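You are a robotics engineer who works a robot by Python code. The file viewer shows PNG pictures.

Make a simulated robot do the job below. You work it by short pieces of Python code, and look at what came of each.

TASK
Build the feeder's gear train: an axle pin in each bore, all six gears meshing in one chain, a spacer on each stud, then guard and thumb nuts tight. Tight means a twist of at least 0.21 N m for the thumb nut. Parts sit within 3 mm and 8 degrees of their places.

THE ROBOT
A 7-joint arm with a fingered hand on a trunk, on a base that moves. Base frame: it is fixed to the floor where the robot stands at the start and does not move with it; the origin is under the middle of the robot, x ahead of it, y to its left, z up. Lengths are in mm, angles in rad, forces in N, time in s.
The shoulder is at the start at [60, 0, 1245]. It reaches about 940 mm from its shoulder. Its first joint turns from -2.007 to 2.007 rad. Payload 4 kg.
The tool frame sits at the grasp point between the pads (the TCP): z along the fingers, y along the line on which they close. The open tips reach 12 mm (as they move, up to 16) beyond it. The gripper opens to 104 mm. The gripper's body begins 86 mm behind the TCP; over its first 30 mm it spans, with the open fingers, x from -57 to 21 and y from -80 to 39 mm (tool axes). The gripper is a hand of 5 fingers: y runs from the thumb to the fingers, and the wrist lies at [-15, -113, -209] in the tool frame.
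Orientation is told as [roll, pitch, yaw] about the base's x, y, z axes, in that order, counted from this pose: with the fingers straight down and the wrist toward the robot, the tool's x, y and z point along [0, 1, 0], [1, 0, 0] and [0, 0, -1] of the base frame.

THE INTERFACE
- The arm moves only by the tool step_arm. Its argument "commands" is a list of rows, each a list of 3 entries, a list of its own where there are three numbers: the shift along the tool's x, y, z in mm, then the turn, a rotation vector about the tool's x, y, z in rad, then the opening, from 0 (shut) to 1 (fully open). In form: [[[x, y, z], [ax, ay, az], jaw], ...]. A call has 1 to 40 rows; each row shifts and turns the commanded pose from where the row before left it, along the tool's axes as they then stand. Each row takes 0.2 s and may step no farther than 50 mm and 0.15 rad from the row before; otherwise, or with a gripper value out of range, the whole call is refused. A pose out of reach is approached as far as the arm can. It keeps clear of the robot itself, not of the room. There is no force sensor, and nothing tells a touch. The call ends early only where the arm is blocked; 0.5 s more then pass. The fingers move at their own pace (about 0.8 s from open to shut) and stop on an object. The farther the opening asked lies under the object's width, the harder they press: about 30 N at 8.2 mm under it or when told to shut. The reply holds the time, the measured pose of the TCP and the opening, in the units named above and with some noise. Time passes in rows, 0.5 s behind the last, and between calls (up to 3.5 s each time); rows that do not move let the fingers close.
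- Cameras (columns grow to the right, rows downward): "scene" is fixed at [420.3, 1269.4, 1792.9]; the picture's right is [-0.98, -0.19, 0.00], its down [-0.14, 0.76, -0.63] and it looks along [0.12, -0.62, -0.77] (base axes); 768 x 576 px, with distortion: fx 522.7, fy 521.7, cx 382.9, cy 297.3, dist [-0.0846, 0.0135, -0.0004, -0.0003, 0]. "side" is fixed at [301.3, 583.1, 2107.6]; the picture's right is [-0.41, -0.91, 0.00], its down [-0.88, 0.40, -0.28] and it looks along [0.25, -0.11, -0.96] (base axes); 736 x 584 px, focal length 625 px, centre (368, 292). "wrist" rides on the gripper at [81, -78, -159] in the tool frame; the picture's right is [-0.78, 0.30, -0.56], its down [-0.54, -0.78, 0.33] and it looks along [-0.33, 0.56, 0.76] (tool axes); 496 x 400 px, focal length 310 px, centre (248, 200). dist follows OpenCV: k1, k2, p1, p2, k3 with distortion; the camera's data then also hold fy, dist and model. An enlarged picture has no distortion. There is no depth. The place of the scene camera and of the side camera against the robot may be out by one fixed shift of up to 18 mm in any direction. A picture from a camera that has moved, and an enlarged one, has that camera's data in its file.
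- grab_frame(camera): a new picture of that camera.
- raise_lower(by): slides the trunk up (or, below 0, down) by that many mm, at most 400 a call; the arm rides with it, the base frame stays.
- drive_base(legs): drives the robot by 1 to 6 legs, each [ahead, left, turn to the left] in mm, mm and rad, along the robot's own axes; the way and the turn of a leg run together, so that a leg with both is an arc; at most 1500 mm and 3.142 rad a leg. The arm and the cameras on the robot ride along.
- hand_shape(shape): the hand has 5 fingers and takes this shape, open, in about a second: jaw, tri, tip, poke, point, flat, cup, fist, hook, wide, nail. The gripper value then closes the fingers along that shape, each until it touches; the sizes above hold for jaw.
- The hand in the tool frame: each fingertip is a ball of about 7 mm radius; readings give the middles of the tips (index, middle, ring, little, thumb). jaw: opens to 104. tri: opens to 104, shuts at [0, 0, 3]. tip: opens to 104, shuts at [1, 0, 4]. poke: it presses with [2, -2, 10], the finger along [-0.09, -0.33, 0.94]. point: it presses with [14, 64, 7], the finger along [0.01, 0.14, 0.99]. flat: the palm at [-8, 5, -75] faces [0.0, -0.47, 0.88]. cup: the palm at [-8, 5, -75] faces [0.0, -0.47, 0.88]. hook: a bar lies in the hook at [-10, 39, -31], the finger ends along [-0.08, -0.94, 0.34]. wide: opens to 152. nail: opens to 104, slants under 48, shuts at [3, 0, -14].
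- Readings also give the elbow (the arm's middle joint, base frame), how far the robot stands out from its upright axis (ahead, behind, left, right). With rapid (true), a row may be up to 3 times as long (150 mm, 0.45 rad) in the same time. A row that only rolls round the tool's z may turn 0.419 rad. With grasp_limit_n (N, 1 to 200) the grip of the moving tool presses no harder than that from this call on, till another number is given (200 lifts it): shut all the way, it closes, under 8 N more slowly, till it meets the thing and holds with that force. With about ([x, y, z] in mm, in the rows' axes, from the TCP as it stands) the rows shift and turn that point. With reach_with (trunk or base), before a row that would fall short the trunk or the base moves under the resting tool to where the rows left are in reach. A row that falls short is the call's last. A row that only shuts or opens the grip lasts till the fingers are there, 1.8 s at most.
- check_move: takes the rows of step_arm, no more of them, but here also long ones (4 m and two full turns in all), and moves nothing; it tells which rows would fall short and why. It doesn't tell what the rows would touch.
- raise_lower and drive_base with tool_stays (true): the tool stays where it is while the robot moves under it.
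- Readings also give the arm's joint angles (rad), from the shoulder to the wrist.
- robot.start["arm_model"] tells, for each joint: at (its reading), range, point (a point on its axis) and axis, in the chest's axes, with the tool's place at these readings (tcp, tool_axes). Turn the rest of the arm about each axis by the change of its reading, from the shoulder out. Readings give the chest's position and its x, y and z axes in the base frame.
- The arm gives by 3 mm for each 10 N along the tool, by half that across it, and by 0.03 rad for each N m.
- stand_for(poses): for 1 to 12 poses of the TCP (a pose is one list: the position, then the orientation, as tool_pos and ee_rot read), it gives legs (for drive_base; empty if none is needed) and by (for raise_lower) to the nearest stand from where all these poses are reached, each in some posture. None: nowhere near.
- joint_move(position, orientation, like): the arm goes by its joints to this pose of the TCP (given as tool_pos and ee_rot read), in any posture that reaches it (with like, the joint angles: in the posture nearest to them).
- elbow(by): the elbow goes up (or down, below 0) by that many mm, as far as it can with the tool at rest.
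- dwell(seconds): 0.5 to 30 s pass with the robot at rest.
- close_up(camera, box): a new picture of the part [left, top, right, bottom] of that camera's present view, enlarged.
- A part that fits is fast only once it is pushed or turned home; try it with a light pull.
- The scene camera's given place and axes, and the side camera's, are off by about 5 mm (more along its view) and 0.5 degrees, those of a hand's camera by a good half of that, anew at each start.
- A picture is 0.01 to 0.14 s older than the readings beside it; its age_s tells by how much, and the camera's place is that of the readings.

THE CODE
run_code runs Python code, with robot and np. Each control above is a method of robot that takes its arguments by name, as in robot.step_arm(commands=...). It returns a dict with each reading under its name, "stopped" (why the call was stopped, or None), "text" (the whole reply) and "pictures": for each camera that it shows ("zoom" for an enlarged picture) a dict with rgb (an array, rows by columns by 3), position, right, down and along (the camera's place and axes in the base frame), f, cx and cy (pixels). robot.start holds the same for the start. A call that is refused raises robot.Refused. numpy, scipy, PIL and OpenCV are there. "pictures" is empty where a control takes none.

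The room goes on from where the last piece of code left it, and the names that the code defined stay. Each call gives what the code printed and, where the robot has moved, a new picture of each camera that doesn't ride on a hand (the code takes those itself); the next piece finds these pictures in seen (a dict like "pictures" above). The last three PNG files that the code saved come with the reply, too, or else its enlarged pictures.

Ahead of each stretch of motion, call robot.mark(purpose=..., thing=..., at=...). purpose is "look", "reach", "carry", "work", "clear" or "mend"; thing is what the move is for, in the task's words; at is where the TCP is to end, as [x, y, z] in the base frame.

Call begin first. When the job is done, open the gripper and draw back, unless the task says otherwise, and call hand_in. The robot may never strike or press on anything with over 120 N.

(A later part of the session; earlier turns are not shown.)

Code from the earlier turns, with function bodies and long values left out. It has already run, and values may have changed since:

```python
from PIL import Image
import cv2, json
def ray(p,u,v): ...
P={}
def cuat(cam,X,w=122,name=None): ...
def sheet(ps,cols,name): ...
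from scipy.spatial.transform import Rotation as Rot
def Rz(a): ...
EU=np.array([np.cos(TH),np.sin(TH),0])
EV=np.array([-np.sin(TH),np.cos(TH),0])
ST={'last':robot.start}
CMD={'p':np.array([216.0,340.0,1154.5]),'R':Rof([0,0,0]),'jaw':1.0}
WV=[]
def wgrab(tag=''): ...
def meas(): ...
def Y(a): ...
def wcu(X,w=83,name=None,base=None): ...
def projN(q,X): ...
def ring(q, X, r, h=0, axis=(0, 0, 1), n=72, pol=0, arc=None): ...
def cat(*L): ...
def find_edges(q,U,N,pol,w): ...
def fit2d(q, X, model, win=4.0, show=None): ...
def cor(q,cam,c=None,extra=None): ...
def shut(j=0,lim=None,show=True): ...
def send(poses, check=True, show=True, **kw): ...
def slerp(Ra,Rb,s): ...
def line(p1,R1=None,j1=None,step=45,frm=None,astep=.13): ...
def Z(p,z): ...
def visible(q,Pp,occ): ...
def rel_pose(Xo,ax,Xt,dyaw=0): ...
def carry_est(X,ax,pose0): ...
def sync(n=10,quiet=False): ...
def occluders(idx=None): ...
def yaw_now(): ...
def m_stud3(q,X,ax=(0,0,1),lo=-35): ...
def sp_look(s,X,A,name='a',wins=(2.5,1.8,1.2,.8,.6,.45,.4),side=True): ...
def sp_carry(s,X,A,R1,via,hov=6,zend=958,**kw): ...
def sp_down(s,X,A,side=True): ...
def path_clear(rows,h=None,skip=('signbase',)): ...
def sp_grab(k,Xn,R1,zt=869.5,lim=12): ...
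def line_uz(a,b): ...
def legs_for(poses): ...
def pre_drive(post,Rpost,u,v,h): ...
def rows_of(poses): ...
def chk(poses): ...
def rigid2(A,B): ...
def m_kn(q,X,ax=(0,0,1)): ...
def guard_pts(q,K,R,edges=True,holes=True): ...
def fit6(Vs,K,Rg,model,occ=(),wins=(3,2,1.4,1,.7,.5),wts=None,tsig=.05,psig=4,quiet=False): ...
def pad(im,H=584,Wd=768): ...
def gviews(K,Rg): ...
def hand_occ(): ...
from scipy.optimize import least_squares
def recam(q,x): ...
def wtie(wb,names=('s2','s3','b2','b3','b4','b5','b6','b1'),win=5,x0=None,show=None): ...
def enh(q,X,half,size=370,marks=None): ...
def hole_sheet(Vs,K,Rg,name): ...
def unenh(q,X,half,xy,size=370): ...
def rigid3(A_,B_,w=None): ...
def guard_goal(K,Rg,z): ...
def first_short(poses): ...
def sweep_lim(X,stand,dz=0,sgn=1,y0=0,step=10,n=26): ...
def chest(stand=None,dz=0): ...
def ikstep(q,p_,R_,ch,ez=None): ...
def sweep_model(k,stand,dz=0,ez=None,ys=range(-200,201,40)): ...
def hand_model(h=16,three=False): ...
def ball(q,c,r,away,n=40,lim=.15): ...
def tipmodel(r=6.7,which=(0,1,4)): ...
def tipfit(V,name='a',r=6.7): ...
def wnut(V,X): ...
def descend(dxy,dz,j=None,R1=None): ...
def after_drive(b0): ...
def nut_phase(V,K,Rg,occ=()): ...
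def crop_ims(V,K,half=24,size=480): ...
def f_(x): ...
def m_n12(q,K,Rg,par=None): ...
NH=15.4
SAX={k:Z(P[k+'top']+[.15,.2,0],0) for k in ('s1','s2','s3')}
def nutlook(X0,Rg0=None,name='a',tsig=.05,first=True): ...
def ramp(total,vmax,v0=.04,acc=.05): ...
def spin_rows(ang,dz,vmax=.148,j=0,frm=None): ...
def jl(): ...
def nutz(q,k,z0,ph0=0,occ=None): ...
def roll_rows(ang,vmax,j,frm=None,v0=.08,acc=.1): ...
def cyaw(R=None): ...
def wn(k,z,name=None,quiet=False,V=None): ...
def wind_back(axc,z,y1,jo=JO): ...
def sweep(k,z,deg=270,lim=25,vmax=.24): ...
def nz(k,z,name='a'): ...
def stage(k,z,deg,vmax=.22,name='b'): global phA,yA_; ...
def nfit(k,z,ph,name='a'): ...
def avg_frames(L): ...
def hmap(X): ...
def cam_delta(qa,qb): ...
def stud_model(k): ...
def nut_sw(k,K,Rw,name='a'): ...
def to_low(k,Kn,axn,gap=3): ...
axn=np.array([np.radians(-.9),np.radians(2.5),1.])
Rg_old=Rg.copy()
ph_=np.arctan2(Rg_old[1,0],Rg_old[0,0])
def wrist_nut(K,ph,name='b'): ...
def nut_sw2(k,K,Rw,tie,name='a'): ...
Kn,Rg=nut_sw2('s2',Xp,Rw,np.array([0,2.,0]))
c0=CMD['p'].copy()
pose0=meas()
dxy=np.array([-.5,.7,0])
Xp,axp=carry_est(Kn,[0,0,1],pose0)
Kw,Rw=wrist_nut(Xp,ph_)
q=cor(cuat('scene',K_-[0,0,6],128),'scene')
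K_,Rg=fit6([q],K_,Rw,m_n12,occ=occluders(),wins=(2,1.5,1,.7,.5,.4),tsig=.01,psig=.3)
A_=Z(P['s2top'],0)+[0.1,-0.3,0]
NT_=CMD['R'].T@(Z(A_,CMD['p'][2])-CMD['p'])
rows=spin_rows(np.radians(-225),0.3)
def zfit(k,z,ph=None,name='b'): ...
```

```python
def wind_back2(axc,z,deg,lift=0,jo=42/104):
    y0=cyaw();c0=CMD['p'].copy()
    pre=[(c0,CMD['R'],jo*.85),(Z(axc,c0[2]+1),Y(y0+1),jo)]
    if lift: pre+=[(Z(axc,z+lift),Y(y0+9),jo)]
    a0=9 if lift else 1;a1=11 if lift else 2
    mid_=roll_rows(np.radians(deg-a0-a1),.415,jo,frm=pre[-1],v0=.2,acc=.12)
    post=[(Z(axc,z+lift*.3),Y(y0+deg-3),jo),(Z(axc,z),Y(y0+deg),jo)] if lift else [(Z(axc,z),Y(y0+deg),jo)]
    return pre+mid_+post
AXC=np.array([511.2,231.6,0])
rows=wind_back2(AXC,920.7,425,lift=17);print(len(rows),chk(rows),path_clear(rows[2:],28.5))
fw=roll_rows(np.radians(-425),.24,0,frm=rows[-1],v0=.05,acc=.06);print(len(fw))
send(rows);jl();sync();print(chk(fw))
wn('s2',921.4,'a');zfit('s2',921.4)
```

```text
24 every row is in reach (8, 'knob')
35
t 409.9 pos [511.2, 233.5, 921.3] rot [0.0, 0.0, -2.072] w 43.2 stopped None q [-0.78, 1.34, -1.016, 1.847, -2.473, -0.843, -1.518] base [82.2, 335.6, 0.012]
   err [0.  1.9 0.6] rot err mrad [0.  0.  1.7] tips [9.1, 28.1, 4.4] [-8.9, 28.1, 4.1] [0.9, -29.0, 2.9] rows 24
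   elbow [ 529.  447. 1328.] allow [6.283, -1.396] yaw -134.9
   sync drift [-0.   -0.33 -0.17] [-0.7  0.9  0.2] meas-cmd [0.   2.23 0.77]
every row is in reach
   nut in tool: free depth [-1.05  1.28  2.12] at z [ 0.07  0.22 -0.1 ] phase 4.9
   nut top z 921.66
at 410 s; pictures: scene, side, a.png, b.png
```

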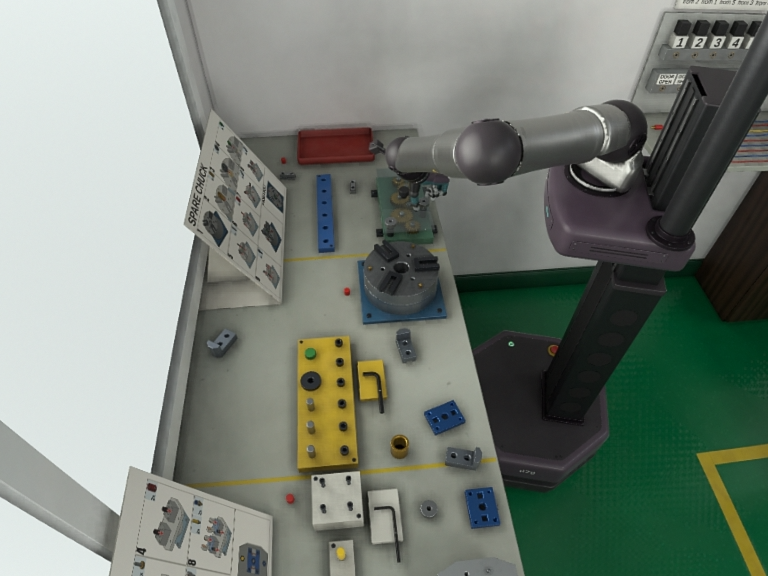

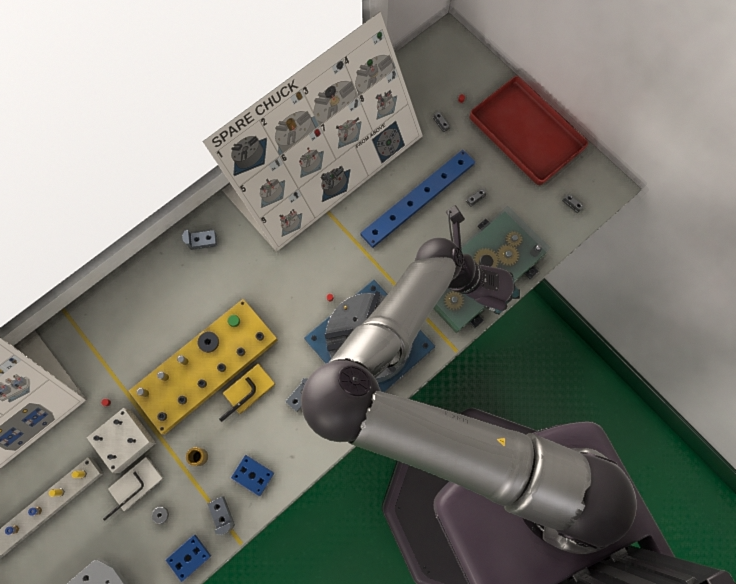

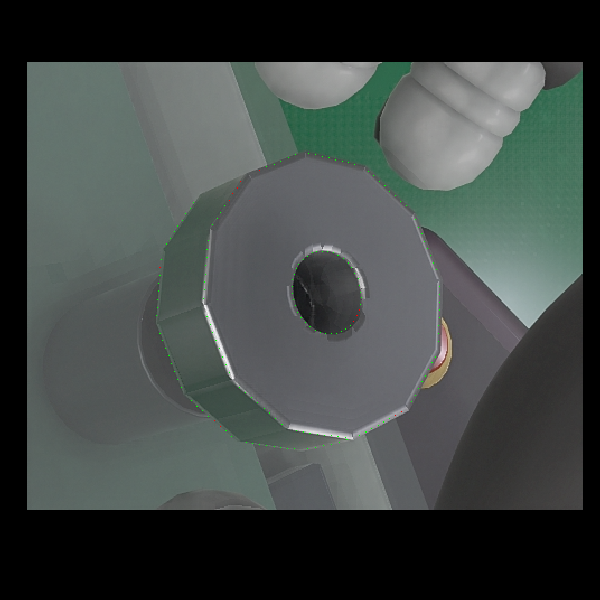

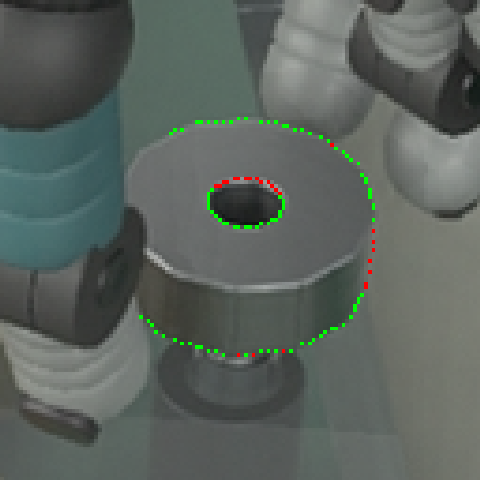

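```python
def grip(lim):
    r=shut(0,lim,show=False);t=r['fingertips']
    if max(t[0][1],t[1][1])-t[4][1]>40: print('   shut stalled',t[0],t[1],t[4]);r=shut(0,lim,show=False);t=r['fingertips']
    print('   grip',t[0],t[1],t[4],'err',(np.array(r['tool_pos'])-CMD['p']).round(1));return r
def sweep2(k,z,deg,lim=25,vmax=.25):
    grip(lim);_,_,a_=wn(k,z,quiet=True);ya=yaw_now()
    send(roll_rows(np.radians(-deg),vmax,0,v0=.05,acc=.06));_,_,b_=wn(k,z-deg/360*1.25,'c')
    dy=(yaw_now()-ya);print('   phase',round(a_,1),'->',round(b_,1),'lag mod 30',round((b_-a_-dy+10)%30-10,1));sync(quiet=True)
sweep2('s2',921.6,425)
t=ST['last']['fingertips'];pm,Rm=meas()
if np.linalg.norm(pm-CMD['p'])<6:
    rows=wind_back2(AXC,919.2,445,lift=18);send(rows);jl();sync(quiet=True);wn('s2',920.15,'a');zfit('s2',920.15)
```

```text
grip [8.8, 17.1, 3.3] [-10.3, 16.9, 3.5] [-0.8, -18.3, 1.9] err [0.  2.  0.6]
t 419.5 pos [510.8, 234.0, 920.5] rot [0.002, -0.001, 3.074] w 18.6 stopped None q [-0.374, 1.288, -0.873, 1.545, 0.709, 1.395, 2.489] base [82.2, 335.6, 0.012]
   err [-0.397  2.734 -0.035] rot err mrad [-1.7  0.8 -1.2] tips [10.6, 15.9, 3.7] [-7.5, 16.2, 2.5] [-0.8, -18.3, 1.9] rows 34
   nut in tool: free depth [-0.37 -0.52  0.9 ] at z [-0.11 -0.78  0.37] phase 0.2
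   phase 2.6 -> 0.2 lag mod 30 2.7
t 425.5 pos [512.3, 230.7, 919.9] rot [0.0, -0.001, -1.721] w 42.5 stopped None q [-0.826, 1.295, -0.979, 1.977, -2.435, -0.55, -1.829] base [82.2, 335.6, 0.012]
   err [ 1.1 -0.9  0.7] rot err mrad [-1.   0.2  3.2] tips [9.7, 27.9, 4.4] [-9.9, 27.9, 4.0] [0.2, -29.2, 2.7] rows 25
   elbow [ 520.  460. 1336.] allow [6.283, -1.047] yaw -114.8
   nut in tool: free depth [-1.95 -2.57  1.3 ] at z [-1.16 -3.28 -0.25] phase 2.6
   nut top z 920.2
at 426 s; pictures: scene, side, c.png, a.png, b.png
```

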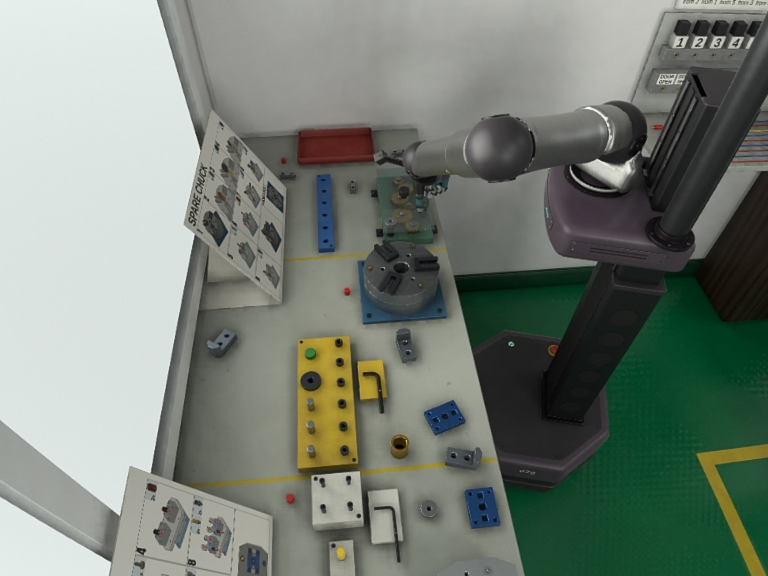

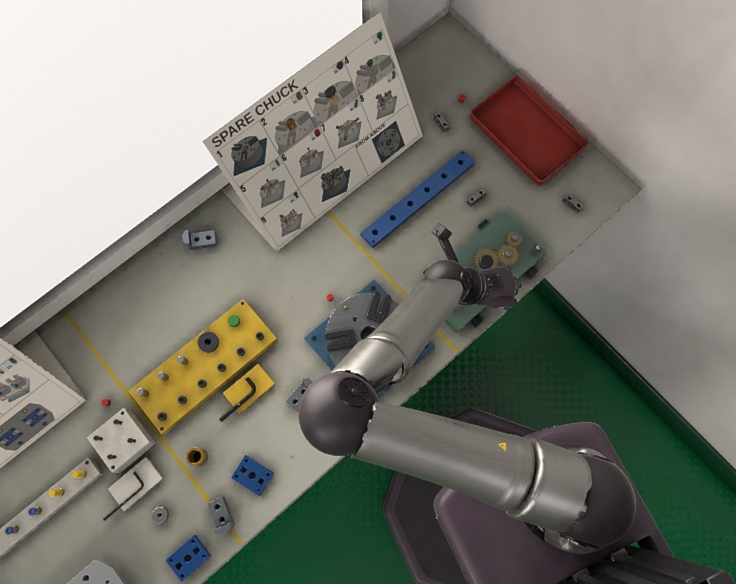

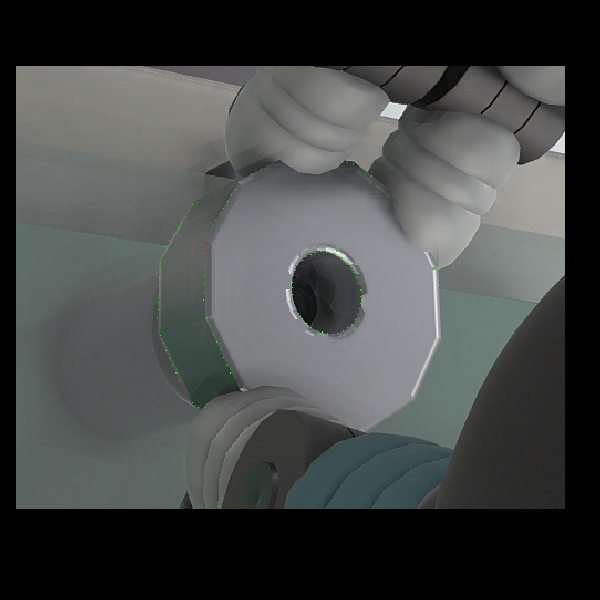

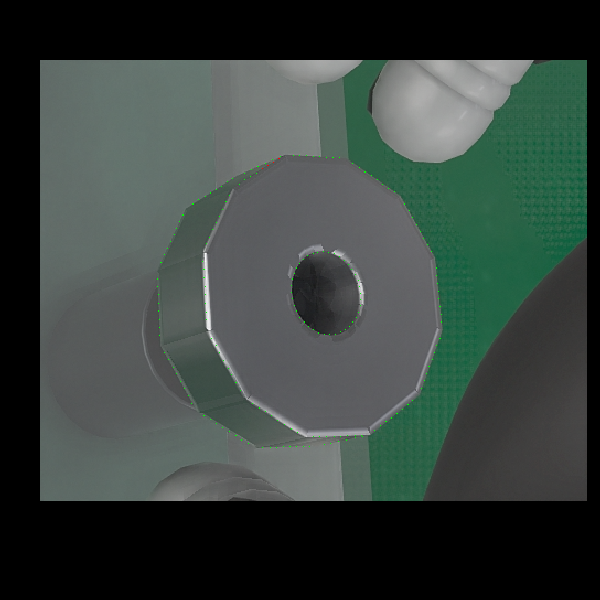

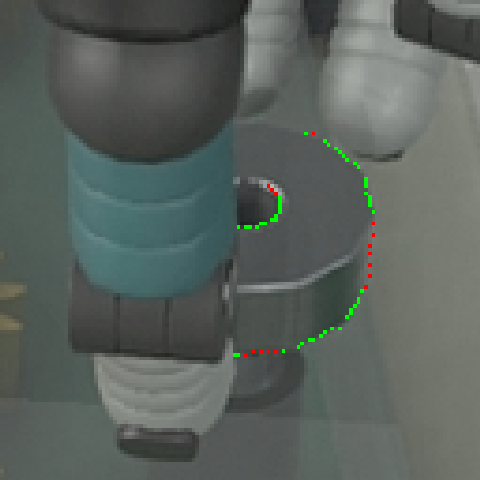

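```python
AXC=np.array([511.1,232.6,0])
send([(Z(AXC,919.3),CMD['R'],.33)],show=False)
sweep2('s2',920.2,445)
t=ST['last']['fingertips'];pm,Rm=meas()
if np.linalg.norm(pm-CMD['p'])<6:
    rows=wind_back2(AXC,918.0,455,lift=19);send(rows);jl();sync(quiet=True);wn('s2',918.65,'a');zfit('s2',918.65)
```

```text
shut stalled [9.5, 19.1, 3.8] [-9.1, 20.5, 2.8] [-0.2, -21.1, 2.7]
   grip [8.8, 17.3, 2.8] [-9.0, 18.0, 3.6] [-0.1, -17.6, 2.6] err [0.6 0.6 0.1]
t 435.3 pos [512.7, 231.7, 917.8] rot [0.006, -0.004, 3.072] w 22.2 stopped None q [-0.361, 1.283, -0.857, 1.538, 0.691, 1.389, 2.505] base [82.2, 335.6, 0.012]
   err [ 1.6 -0.9 -1.5] rot err mrad [-5.2  3.8 -4.5] tips [9.5, 15.4, 2.8] [-8.8, 17.9, 1.4] [-1.2, -17.5, 2.4] rows 35
   nut in tool: free depth [-2.94  1.48  1.63] at z [-1.65  0.28 -0.86] phase 0.0
   phase 2.5 -> 0.0 lag mod 30 -7.2
t 441.5 pos [511.5, 231.0, 919.0] rot [0.001, -0.001, -1.547] w 43.4 stopped None q [-0.803, 1.23, -0.913, 2.042, -2.457, -0.363, -1.962] base [82.2, 335.6, 0.012]
   err [ 0.4 -1.6  1. ] rot err mrad [-1. -1.  2.] tips [7.7, 28.6, 4.0] [-8.6, 28.0, 4.5] [-0.5, -28.8, 3.1] rows 25
   elbow [ 516.  447. 1362.] allow [6.283, -0.873] yaw -104.8
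   nut in tool: free depth [-1.8  -2.2   1.27] at z [-1.33 -2.64  0.35] phase 9.9
   nut top z 918.62
at 441 s; pictures: scene, side, c.png, a.png, b.png
```

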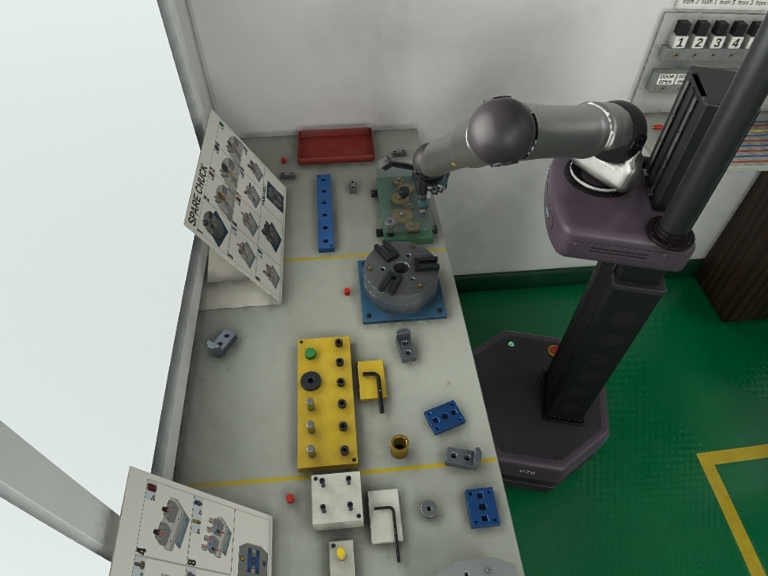

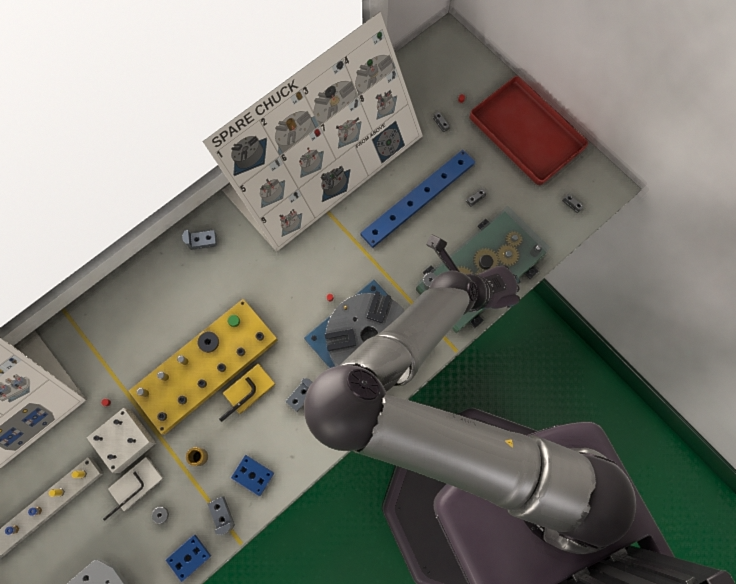

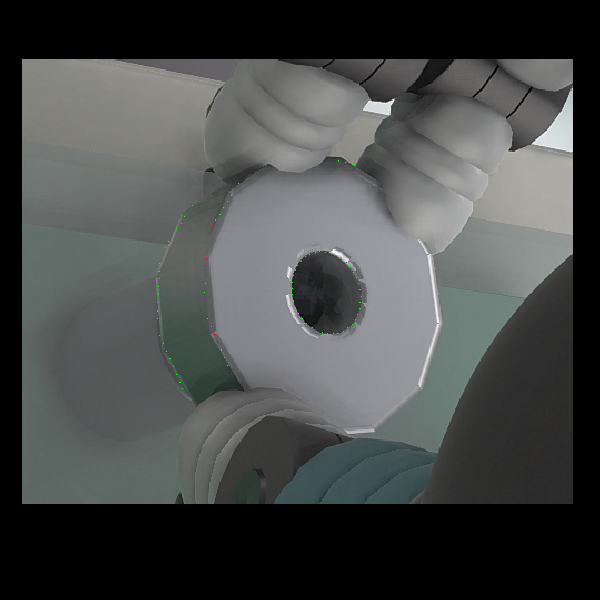

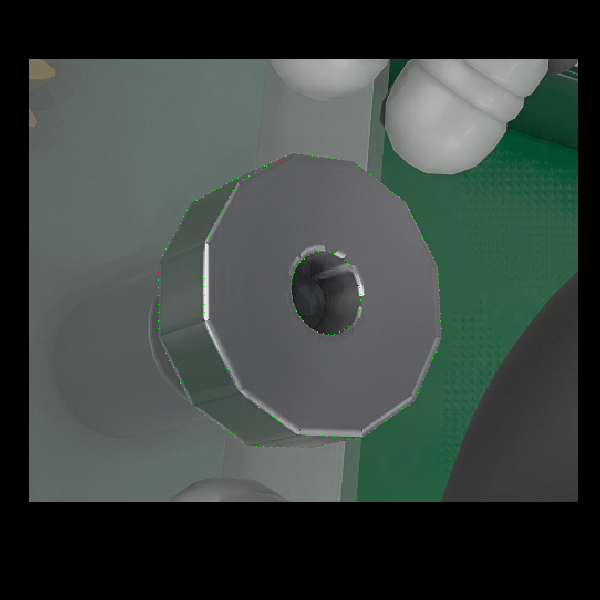

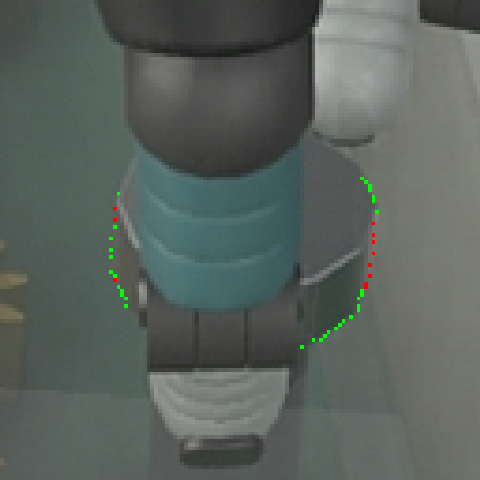

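```python
def wn(k,z,name=None,quiet=False,V=None):
    K=Z(P[k+'top'],z);wgrab();q=cor(wcu(K-[0,0,4],90,base=cor(WV[-1],'wrist')),'wrist');occ=occluders()
    c_,_,fr,_=fit2d(q,K,lambda q,X:cat(ring(q,X,4.3,0,n=40,pol=1),ring(q,X,14.8,0,n=40,arc='far')),6);o,d=ray(q,*c_);Xw=o+d*((K-o)@d);res_=[]
    for p_ in np.radians(np.arange(0,30,5.)):
        Kw,Rw=fit6([q],Xw,Rz(p_),m_n12,occ=occ,wins=(1,.7,.5,.3,.2),psig=3,tsig=.03,quiet=True)
        Pp,N,pol=m_n12(q,Kw,Rw);m=visible(q,Pp,occ);sc=q['f']/((Kw-q['position'])@q['along']);d_,wt=find_edges(q,projN(q,Pp[m]),N[m],pol[m],.4*sc)
        res_.append((np.mean(wt*np.exp(-(d_/sc/.08)**2)),Kw,Rw,ST['ims']))
    s_,Kw,Rw,ST['ims']=max(res_,key=lambda x:x[0])
    pm,Rm=meas();o,d=ray(q,*projN(q,Kw));Xz=o+d*(z-o[2])/d[2];ph_=np.degrees(np.arctan2(Rw[1,0],Rw[0,0]))%30
    if name: sheet(crop_ims([q],Kw-[0,0,5],32,600),1,name)
    if not quiet: print('   nut in tool at z',(Rm.T@(Xz-pm)).round(2),'phase',round(ph_,1),'score',round(s_,2))
    return Kw,Xz,ph_
def loaded():
    t=ST['last']['fingertips'];return (t[0][0]+t[1][0])/2-t[4][0], np.radians((yaw_now()-cyaw()+180)%360-180)*1e3
send([(Z(AXC+[0,.6,0],917.8),CMD['R'],.33)],show=False);grip(200)
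_,_,phA=wn('s2',918.6);yA_=yaw_now()
lag=stage('s2',917.5,325,vmax=.25,name='a');print(loaded());jl();sync()
```

```text
grip [11.0, 15.8, 3.2] [-10.7, 15.6, 3.0] [-0.2, -18.0, 2.2] err [-1.4 -0.5  1. ]
   nut in tool at z [ 1.12 -1.85  0.2 ] phase 9.9 score 0.66
yaw -69.9 yaw err mrad 2.2 phase 15.7 lag 0.5 tips [8.1, 15.9, 3.6] [-9.8, 16.3, 3.8] [-3.2, -18.3, 3.2] w 17.6 nut [-1.9  0.6 -0.8] err [ 0.5  0.9 -1.1] None
(2.3499999999999996, np.float64(2.1721472312695282))
   elbow [ 524.  384. 1414.] allow [3.316, -6.283] yaw -69.8
   sync drift [ 0.18 -0.15 -0.22] [-0.2  0.4  1.1] meas-cmd [ 0.32  1.05 -0.88]
at 450 s; pictures: scene, side, a.png
```

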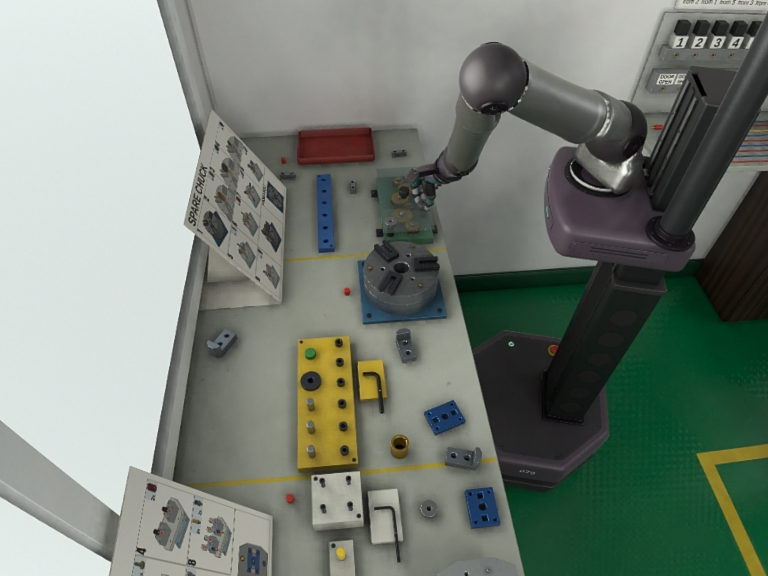

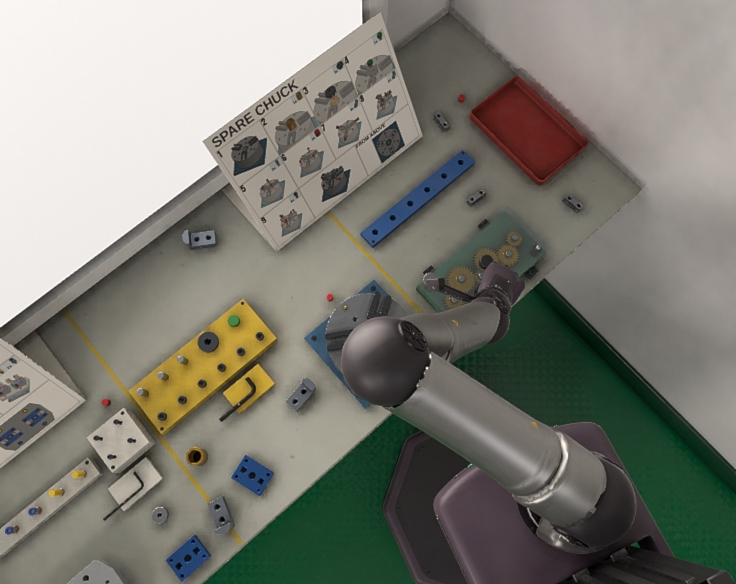

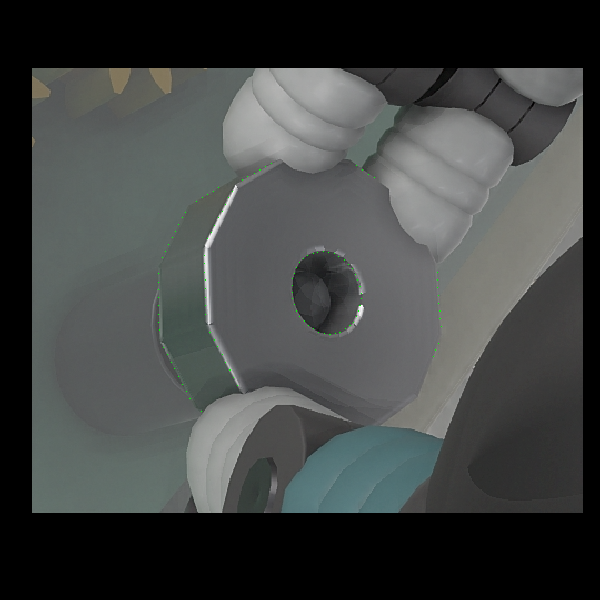

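```python
for i in range(3):
    lag=stage('s2',917.3,28,vmax=.16,name='a');d_,e_=loaded();pm,Rm=meas()
    if lag>7 or e_>8 or d_>4.2 or np.linalg.norm(pm-CMD['p'])>4: break
jl()
```

```text
yaw -97.9 yaw err mrad 4.4 phase 20.3 lag 2.5 tips [9.2, 15.4, 2.6] [-9.8, 16.3, 3.8] [-2.1, -18.0, 1.4] w 17.1 nut [ 0.1 -0.  -0.7] err [ 0.4  0.6 -1. ] None
yaw -125.9 yaw err mrad 0.1 phase 20.0 lag -2.0 tips [8.3, 15.4, 3.1] [-10.1, 15.3, 2.9] [-2.1, -18.0, 1.4] w 19.1 nut [-1.3 -1.6 -0.6] err [ 0.7 -0.8 -0.9] None
yaw -153.9 yaw err mrad 4.8 phase 0.5 lag 8.2 tips [4.1, 16.8, 3.9] [-10.2, 15.3, 3.7] [-4.6, -18.2, 1.8] w 18.3 nut [-0.8 -1.8 -0.3] err [ 0.5 -1.3 -0.6] None
   elbow [ 547.  387. 1356.] allow [1.745, -6.283] yaw -153.6
at 455 s; pictures: scene, side, a.png
```

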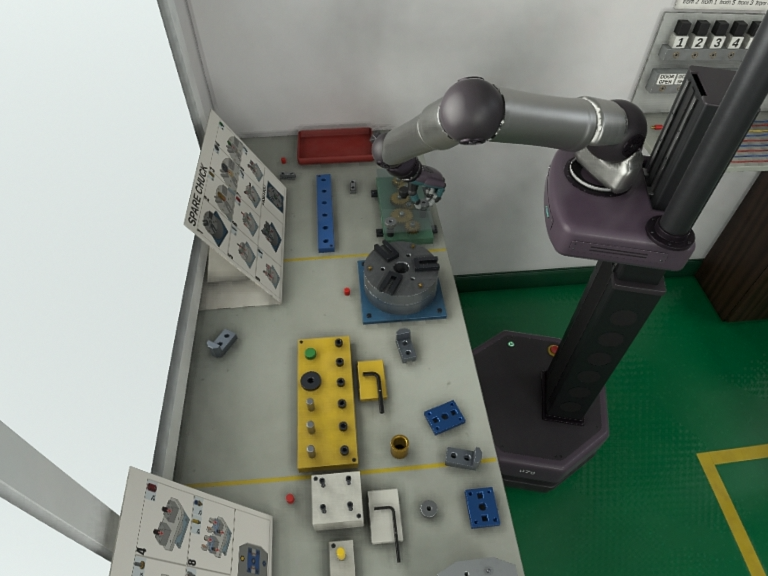

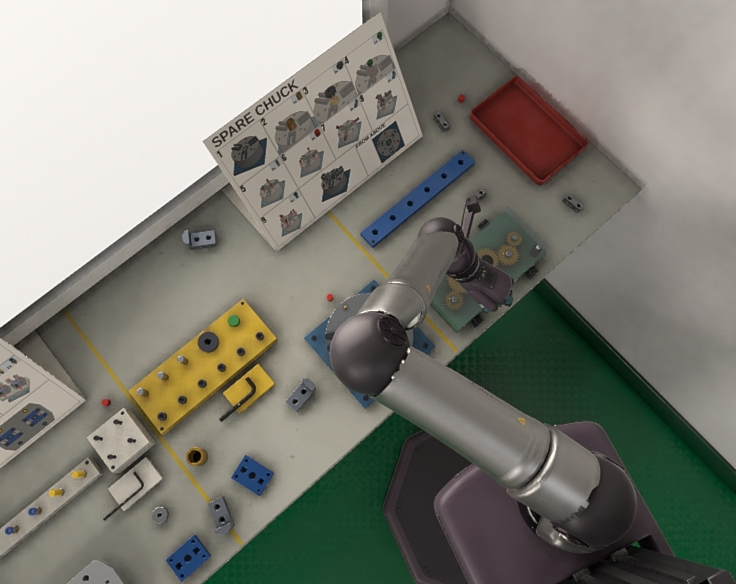

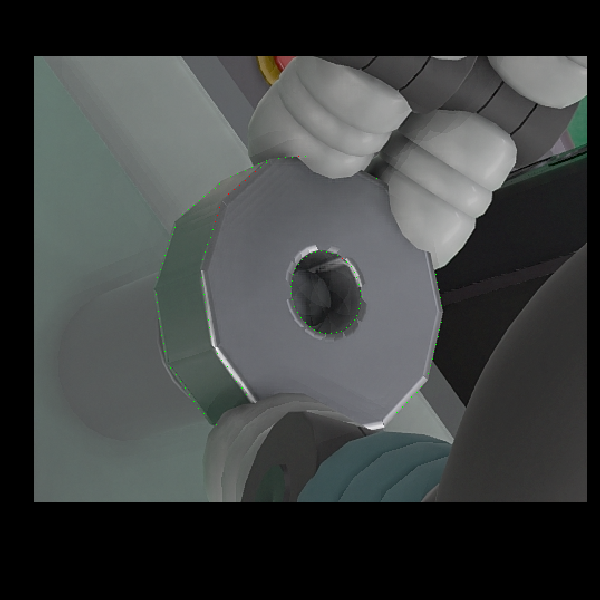

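```python
sync(quiet=True);y0=cyaw();c0=CMD['p'].copy();jo=38/104
Rn=Y(y0+24);c1=Z(AXC,917.7)+Rn@np.array([1.6,-.3,0])
rows=[(c0,CMD['R'],jo*.9),(c0,Y(y0+2),jo)]+line(c1,Rn,jo,frm=(c0,Y(y0+2),jo),astep=.14)
send(rows);Kw,Xz,phA=wn('s2',917.3,'a');zfit('s2',917.3,phA)
```

```text
t 456.9 pos [512.4, 232.7, 917.1] rot [-0.001, -0.002, -1.982] w 38.7 stopped None q [-0.675, 1.194, -0.833, 1.873, 0.354, 0.677, 1.798] base [82.2, 335.6, 0.012]
   err [-0.286  0.467 -0.6  ] rot err mrad [-1.4  1.7  1.6] tips [8.9, 26.0, 3.6] [-9.0, 26.4, 3.9] [0.9, -27.0, 2.0] rows 5
   nut in tool at z [-1.6  -0.74 -0.2 ] phase 1.6 score 0.55
   nut top z 917.46
at 457 s; pictures: scene, side, a.png, b.png
```

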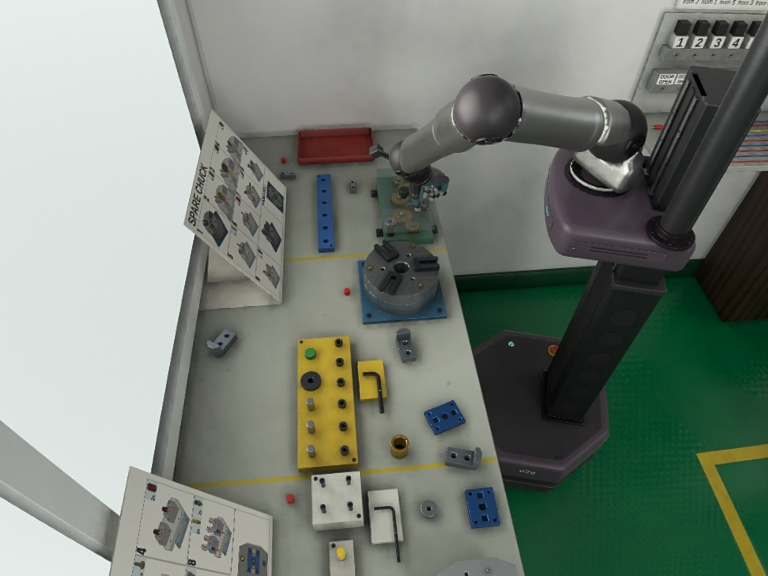

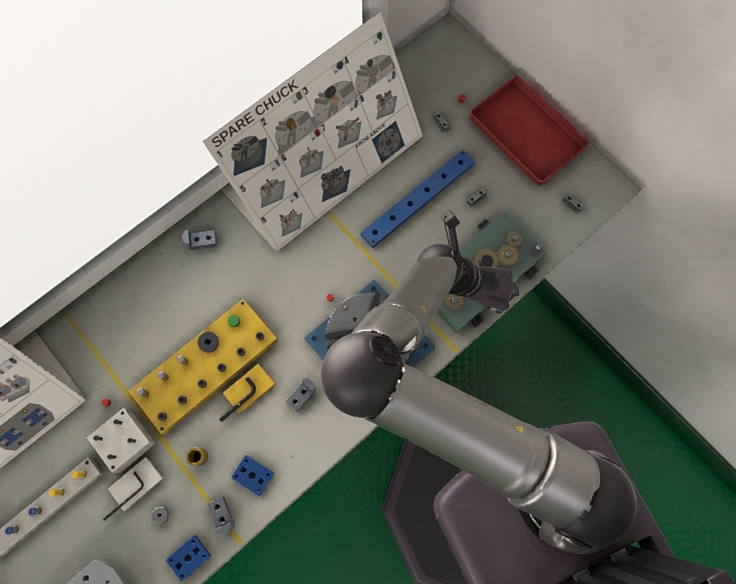

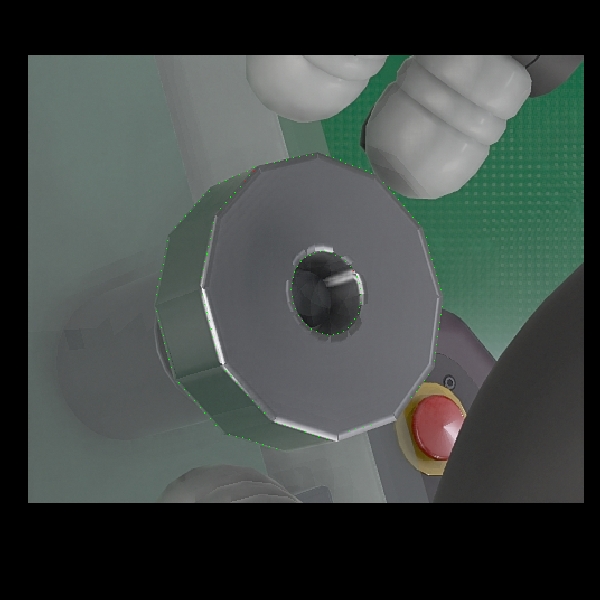

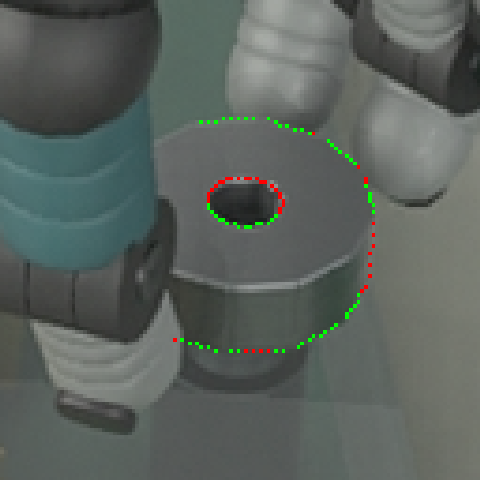

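```python
def tight_stage(k,z,deg,name='a'):
    global phA,yA_
    r=send(spin_rows(np.radians(-deg),0,vmax=.11),show=False);Kw,Xz,b_=wn(k,z,name,quiet=True);pm,Rm=meas()
    dy=(yaw_now()-yA_+180)%360-180;lag=(b_-phA-dy+4)%30-4;phA,yA_=b_,yaw_now();t=r['fingertips']
    print('yaw',round(cyaw(),1),'yaw err mrad',round(loaded()[1],1),'phase',round(b_,1),'lag',round(lag,1),'tips',t[0],t[1],t[4],'nut',(Rm.T@(Xz-pm)).round(1),'err in tool',(Rm.T@(pm-CMD['p'])).round(1),r['stopped'])
    return lag
NT_=np.array([-1.6,-.3,0])
grip(200);_,_,phA=wn('s2',917.3);yA_=yaw_now()
lag=tight_stage('s2',917.3,28)
```

```text
grip [9.0, 15.1, 3.9] [-9.0, 17.2, 4.3] [-0.7, -16.3, 3.5] err [ 0.6 -0.6 -0.1]
   nut in tool at z [-3.08 -1.28  0.3 ] phase 3.7 score 0.54
yaw -157.8 yaw err mrad 8.3 phase 24.5 lag 18.4 tips [8.9, 13.2, 3.4] [-11.1, 17.8, 3.6] [-5.6, -16.2, 2.1] nut [-4.2  0.1  0.5] err in tool [ 1.8 -1.3 -0.1] None
at 461 s; pictures: scene, side, a.png
```

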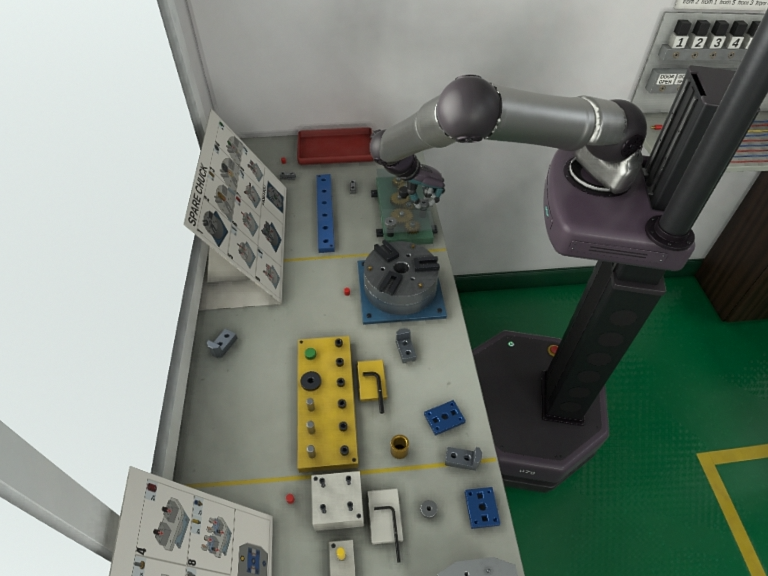

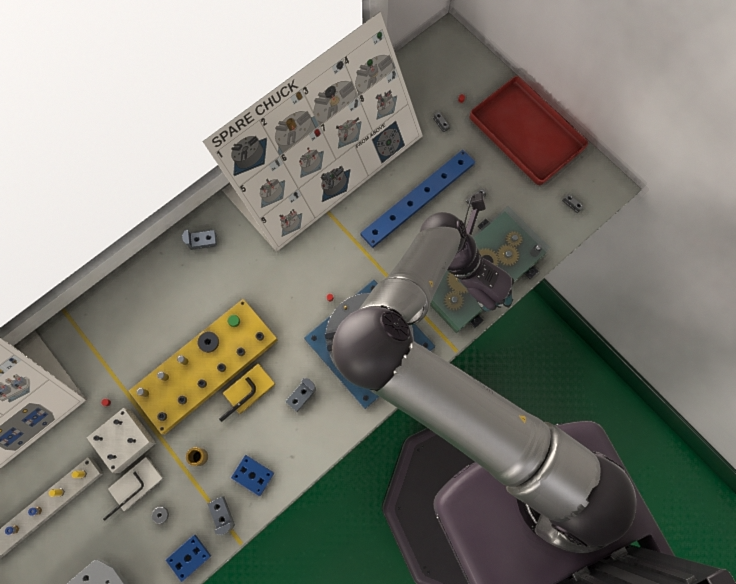

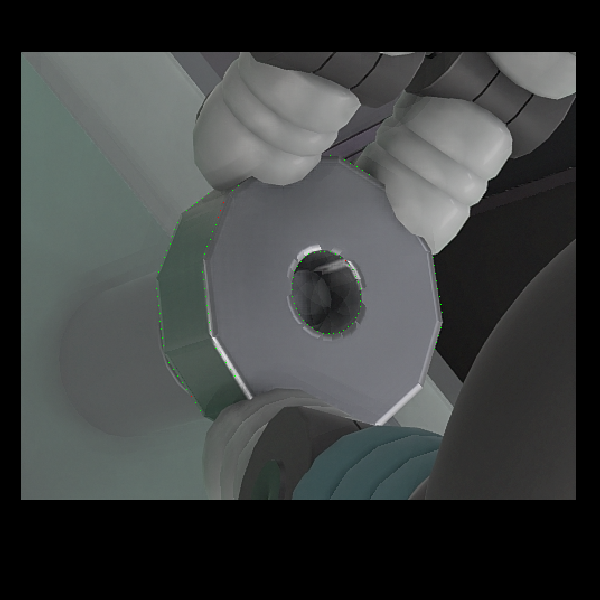

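```python
lag=tight_stage('s2',917.3,18);WL=[wgrab() for i in range(4)]
```

```text
yaw -175.8 yaw err mrad 10.4 phase 8.9 lag 2.3 tips [9.7, 14.0, 2.8] [-11.1, 17.8, 3.6] [-4.1, -16.6, 1.4] nut [-3.9  0.7  0.5] err in tool [ 1.6 -1.6 -0.1] None
at 462 s; pictures: scene, side, a.png
```

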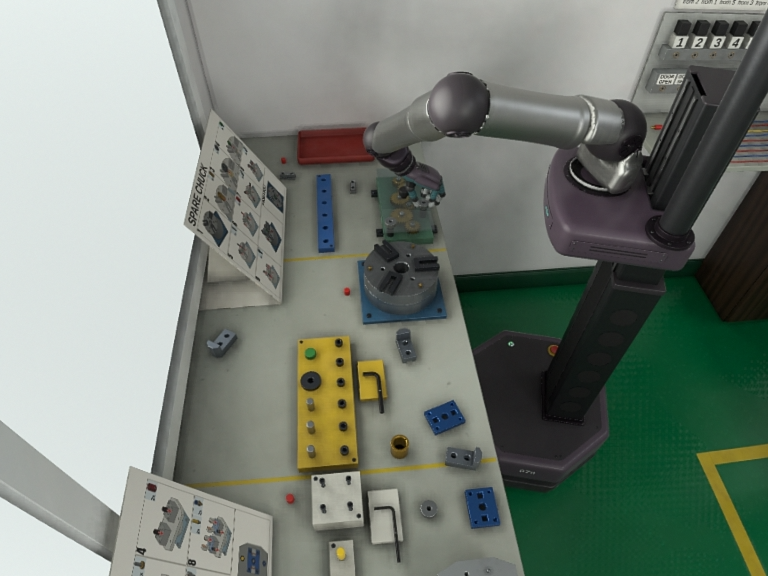

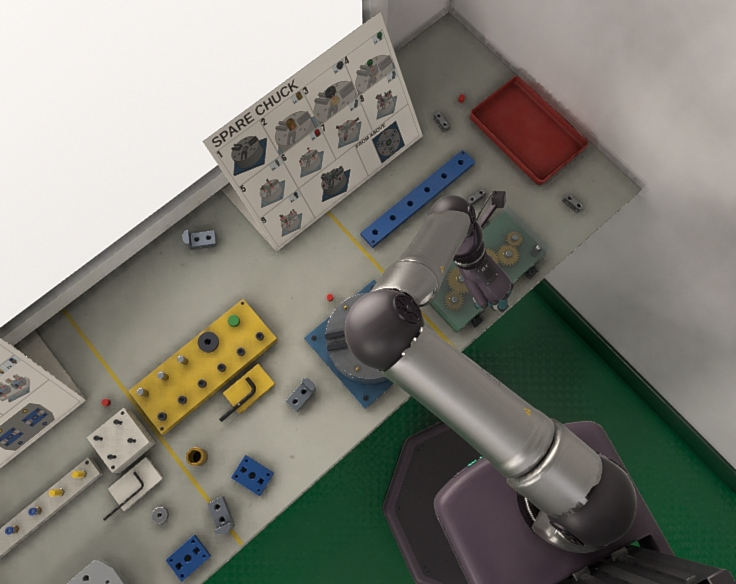

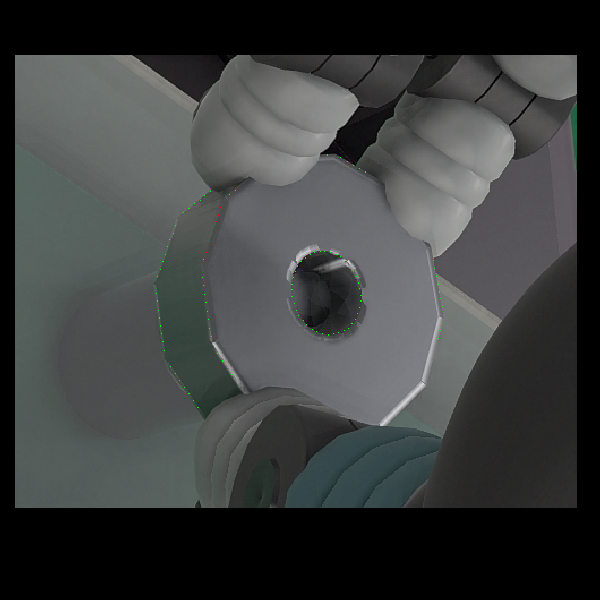

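```python
lag=tight_stage('s2',917.2,20);WL=[wgrab() for i in range(4)];jl();Image.fromarray(cv2.resize(WL[0]['rgb'],None,fx=2,fy=2,interpolation=cv2.INTER_CUBIC)).save('b.png')
```

```text
yaw -195.8 yaw err mrad 20.5 phase 24.2 lag 4.7 tips [7.9, 13.5, 2.9] [-11.1, 17.8, 3.6] [-4.1, -17.3, 4.1] nut [-5.  -1.9 -0.6] err in tool [ 2.9 -1.1  1.1] None
   elbow [ 565.  319. 1344.] allow [1.047, -6.283] yaw -194.7
at 464 s; pictures: scene, side, a.png, b.png
```

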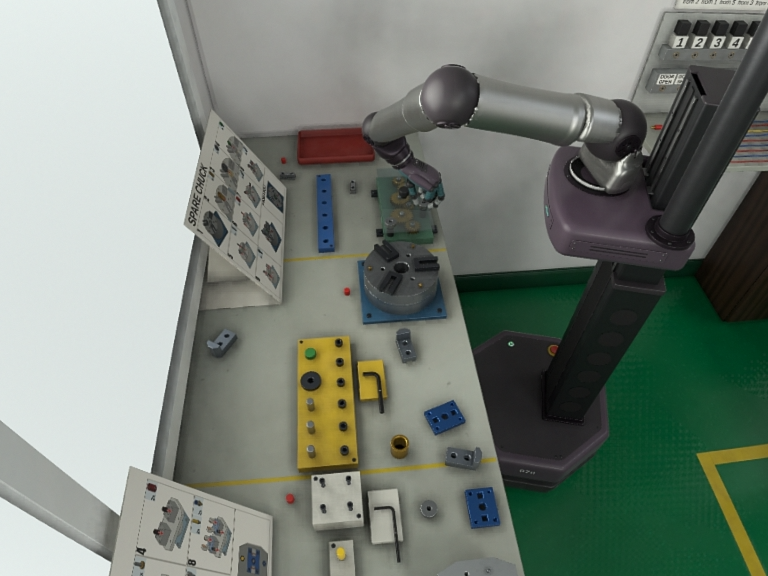

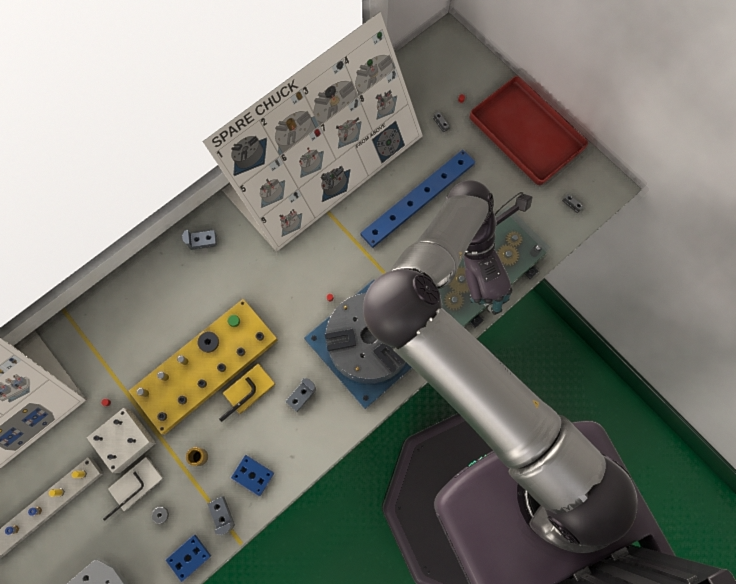

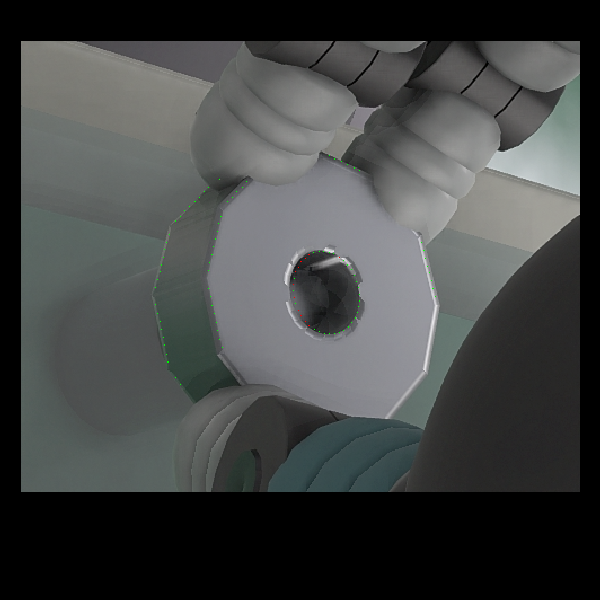

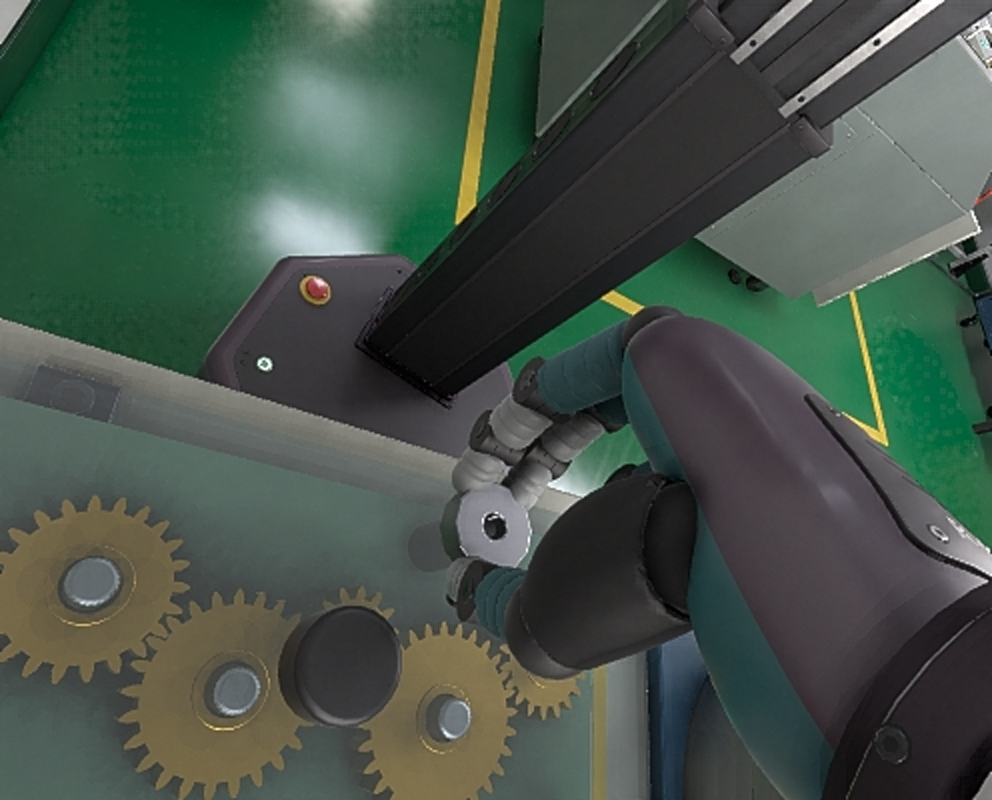

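```python
def cam_delta(qa,qb):
    qa=cor(qa,'wrist');ga=cv2.cvtColor(qa['rgb'].astype('u1'),cv2.COLOR_RGB2GRAY);gb=cv2.cvtColor(qb['rgb'].astype('u1'),cv2.COLOR_RGB2GRAY)
    mk=np.full(ga.shape,255,'u1');cv2.fillPoly(mk,[np.array([(195,225),(235,165),(300,135),(360,135),(496,230),(496,400),(330,400),(230,345),(195,300)])],0)
    p0_=cv2.goodFeaturesToTrack(ga,300,.01,6,mask=mk);p1_,st_,er=cv2.calcOpticalFlowPyrLK(ga,gb,p0_,None,winSize=(13,13),maxLevel=3,criteria=(3,50,.001))
    p0_,p1_=p0_[st_[:,0]==1,0]+.5,p1_[st_[:,0]==1,0]+.5;Xs=[];ok=[]
    for a_ in p0_:
        o,d=ray(qa,*a_);dz=min(d[2],-.05);X_=o+d*(880-o[2])/dz;z_=hmap(X_);X_=o+d*(z_-o[2])/dz;g_=X_@EV>-380 and d[2]<-.2
        if X_@EU<515:
            X_=o+d*min((0-o[2])/dz,2500);c_=np.array([82.,335.6]);t_=((c_-o[:2])@d[:2])/(d[:2]@d[:2]);g_=np.linalg.norm(o[:2]+t_*d[:2]-c_)>260 or o[2]+t_*d[2]<0
        Xs.append(X_);ok.append(g_)
    Xs=np.array(Xs)[ok];p1_=p1_[ok];p_=np.array(qa['read']['tool_pos'])
    def f(x):
        Rr=Rot.from_rotvec(x[3:]).as_matrix();return (projN(qa,p_+(Xs-p_-x[:3])@Rr)-p1_).ravel()
    s_=least_squares(f,np.zeros(6),loss='cauchy',f_scale=.15,x_scale=[1,1,1,.003,.003,.003]);sd=np.sqrt(np.diag(np.linalg.inv(s_.jac.T@s_.jac)))*1.5*np.median(np.abs(s_.fun))
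    Rm=meas()[1];print('   hand moved (tool axes)',(Rm.T@s_.x[:3]).round(2),'turned mrad (base)',(s_.x[3:]*1e3).round(1),'sd',(sd[3:]*1e3).round(1),'n',len(Xs),'med res px',np.median(np.abs(s_.fun)).round(2));return s_.x
def let_go(jo=40/104):
    qa=avg_frames(WL);rA=ST['last'];shut(jo);qb=avg_frames([wgrab() for i in range(4)])
    print('readings',np.array(ST['last']['tool_pos'])-rA['tool_pos'],np.array(ST['last']['ee_rot'])-rA['ee_rot']);return cam_delta(qa,qb)
robot.mark(purpose='clear',thing='thumb nut',at=(CMD['p']+[0,0,60]).tolist())
x_=let_go();wn('s2',917.2,'a');zfit('s2',917.2)
```

```text
t 465.4 pos [511.8, 231.1, 917.2] rot [-0.001, -0.004, -3.134] w 41.7 stopped None q [-0.377, 1.286, -0.857, 1.545, 0.672, 1.36, 2.45] base [82.2, 335.7, 0.012]
   tips [9.3, 27.1, 3.7] [-10.1, 27.2, 4.6] [-0.1, -29.1, 3.0]
readings [-0.4  2.4  0.6] [-0.001 -0.003 -0.019]
   hand moved (tool axes) [-3.65  0.3   0.48] turned mrad (base) [ -1.5   2.8 -18.9] sd [0.5 0.6 0.4] n 124 med res px 0.14
   nut in tool at z [-2.05 -0.42  0.  ] phase 24.4 score 0.46
   nut top z 917.41
at 465 s; pictures: scene, side, a.png, b.png
```

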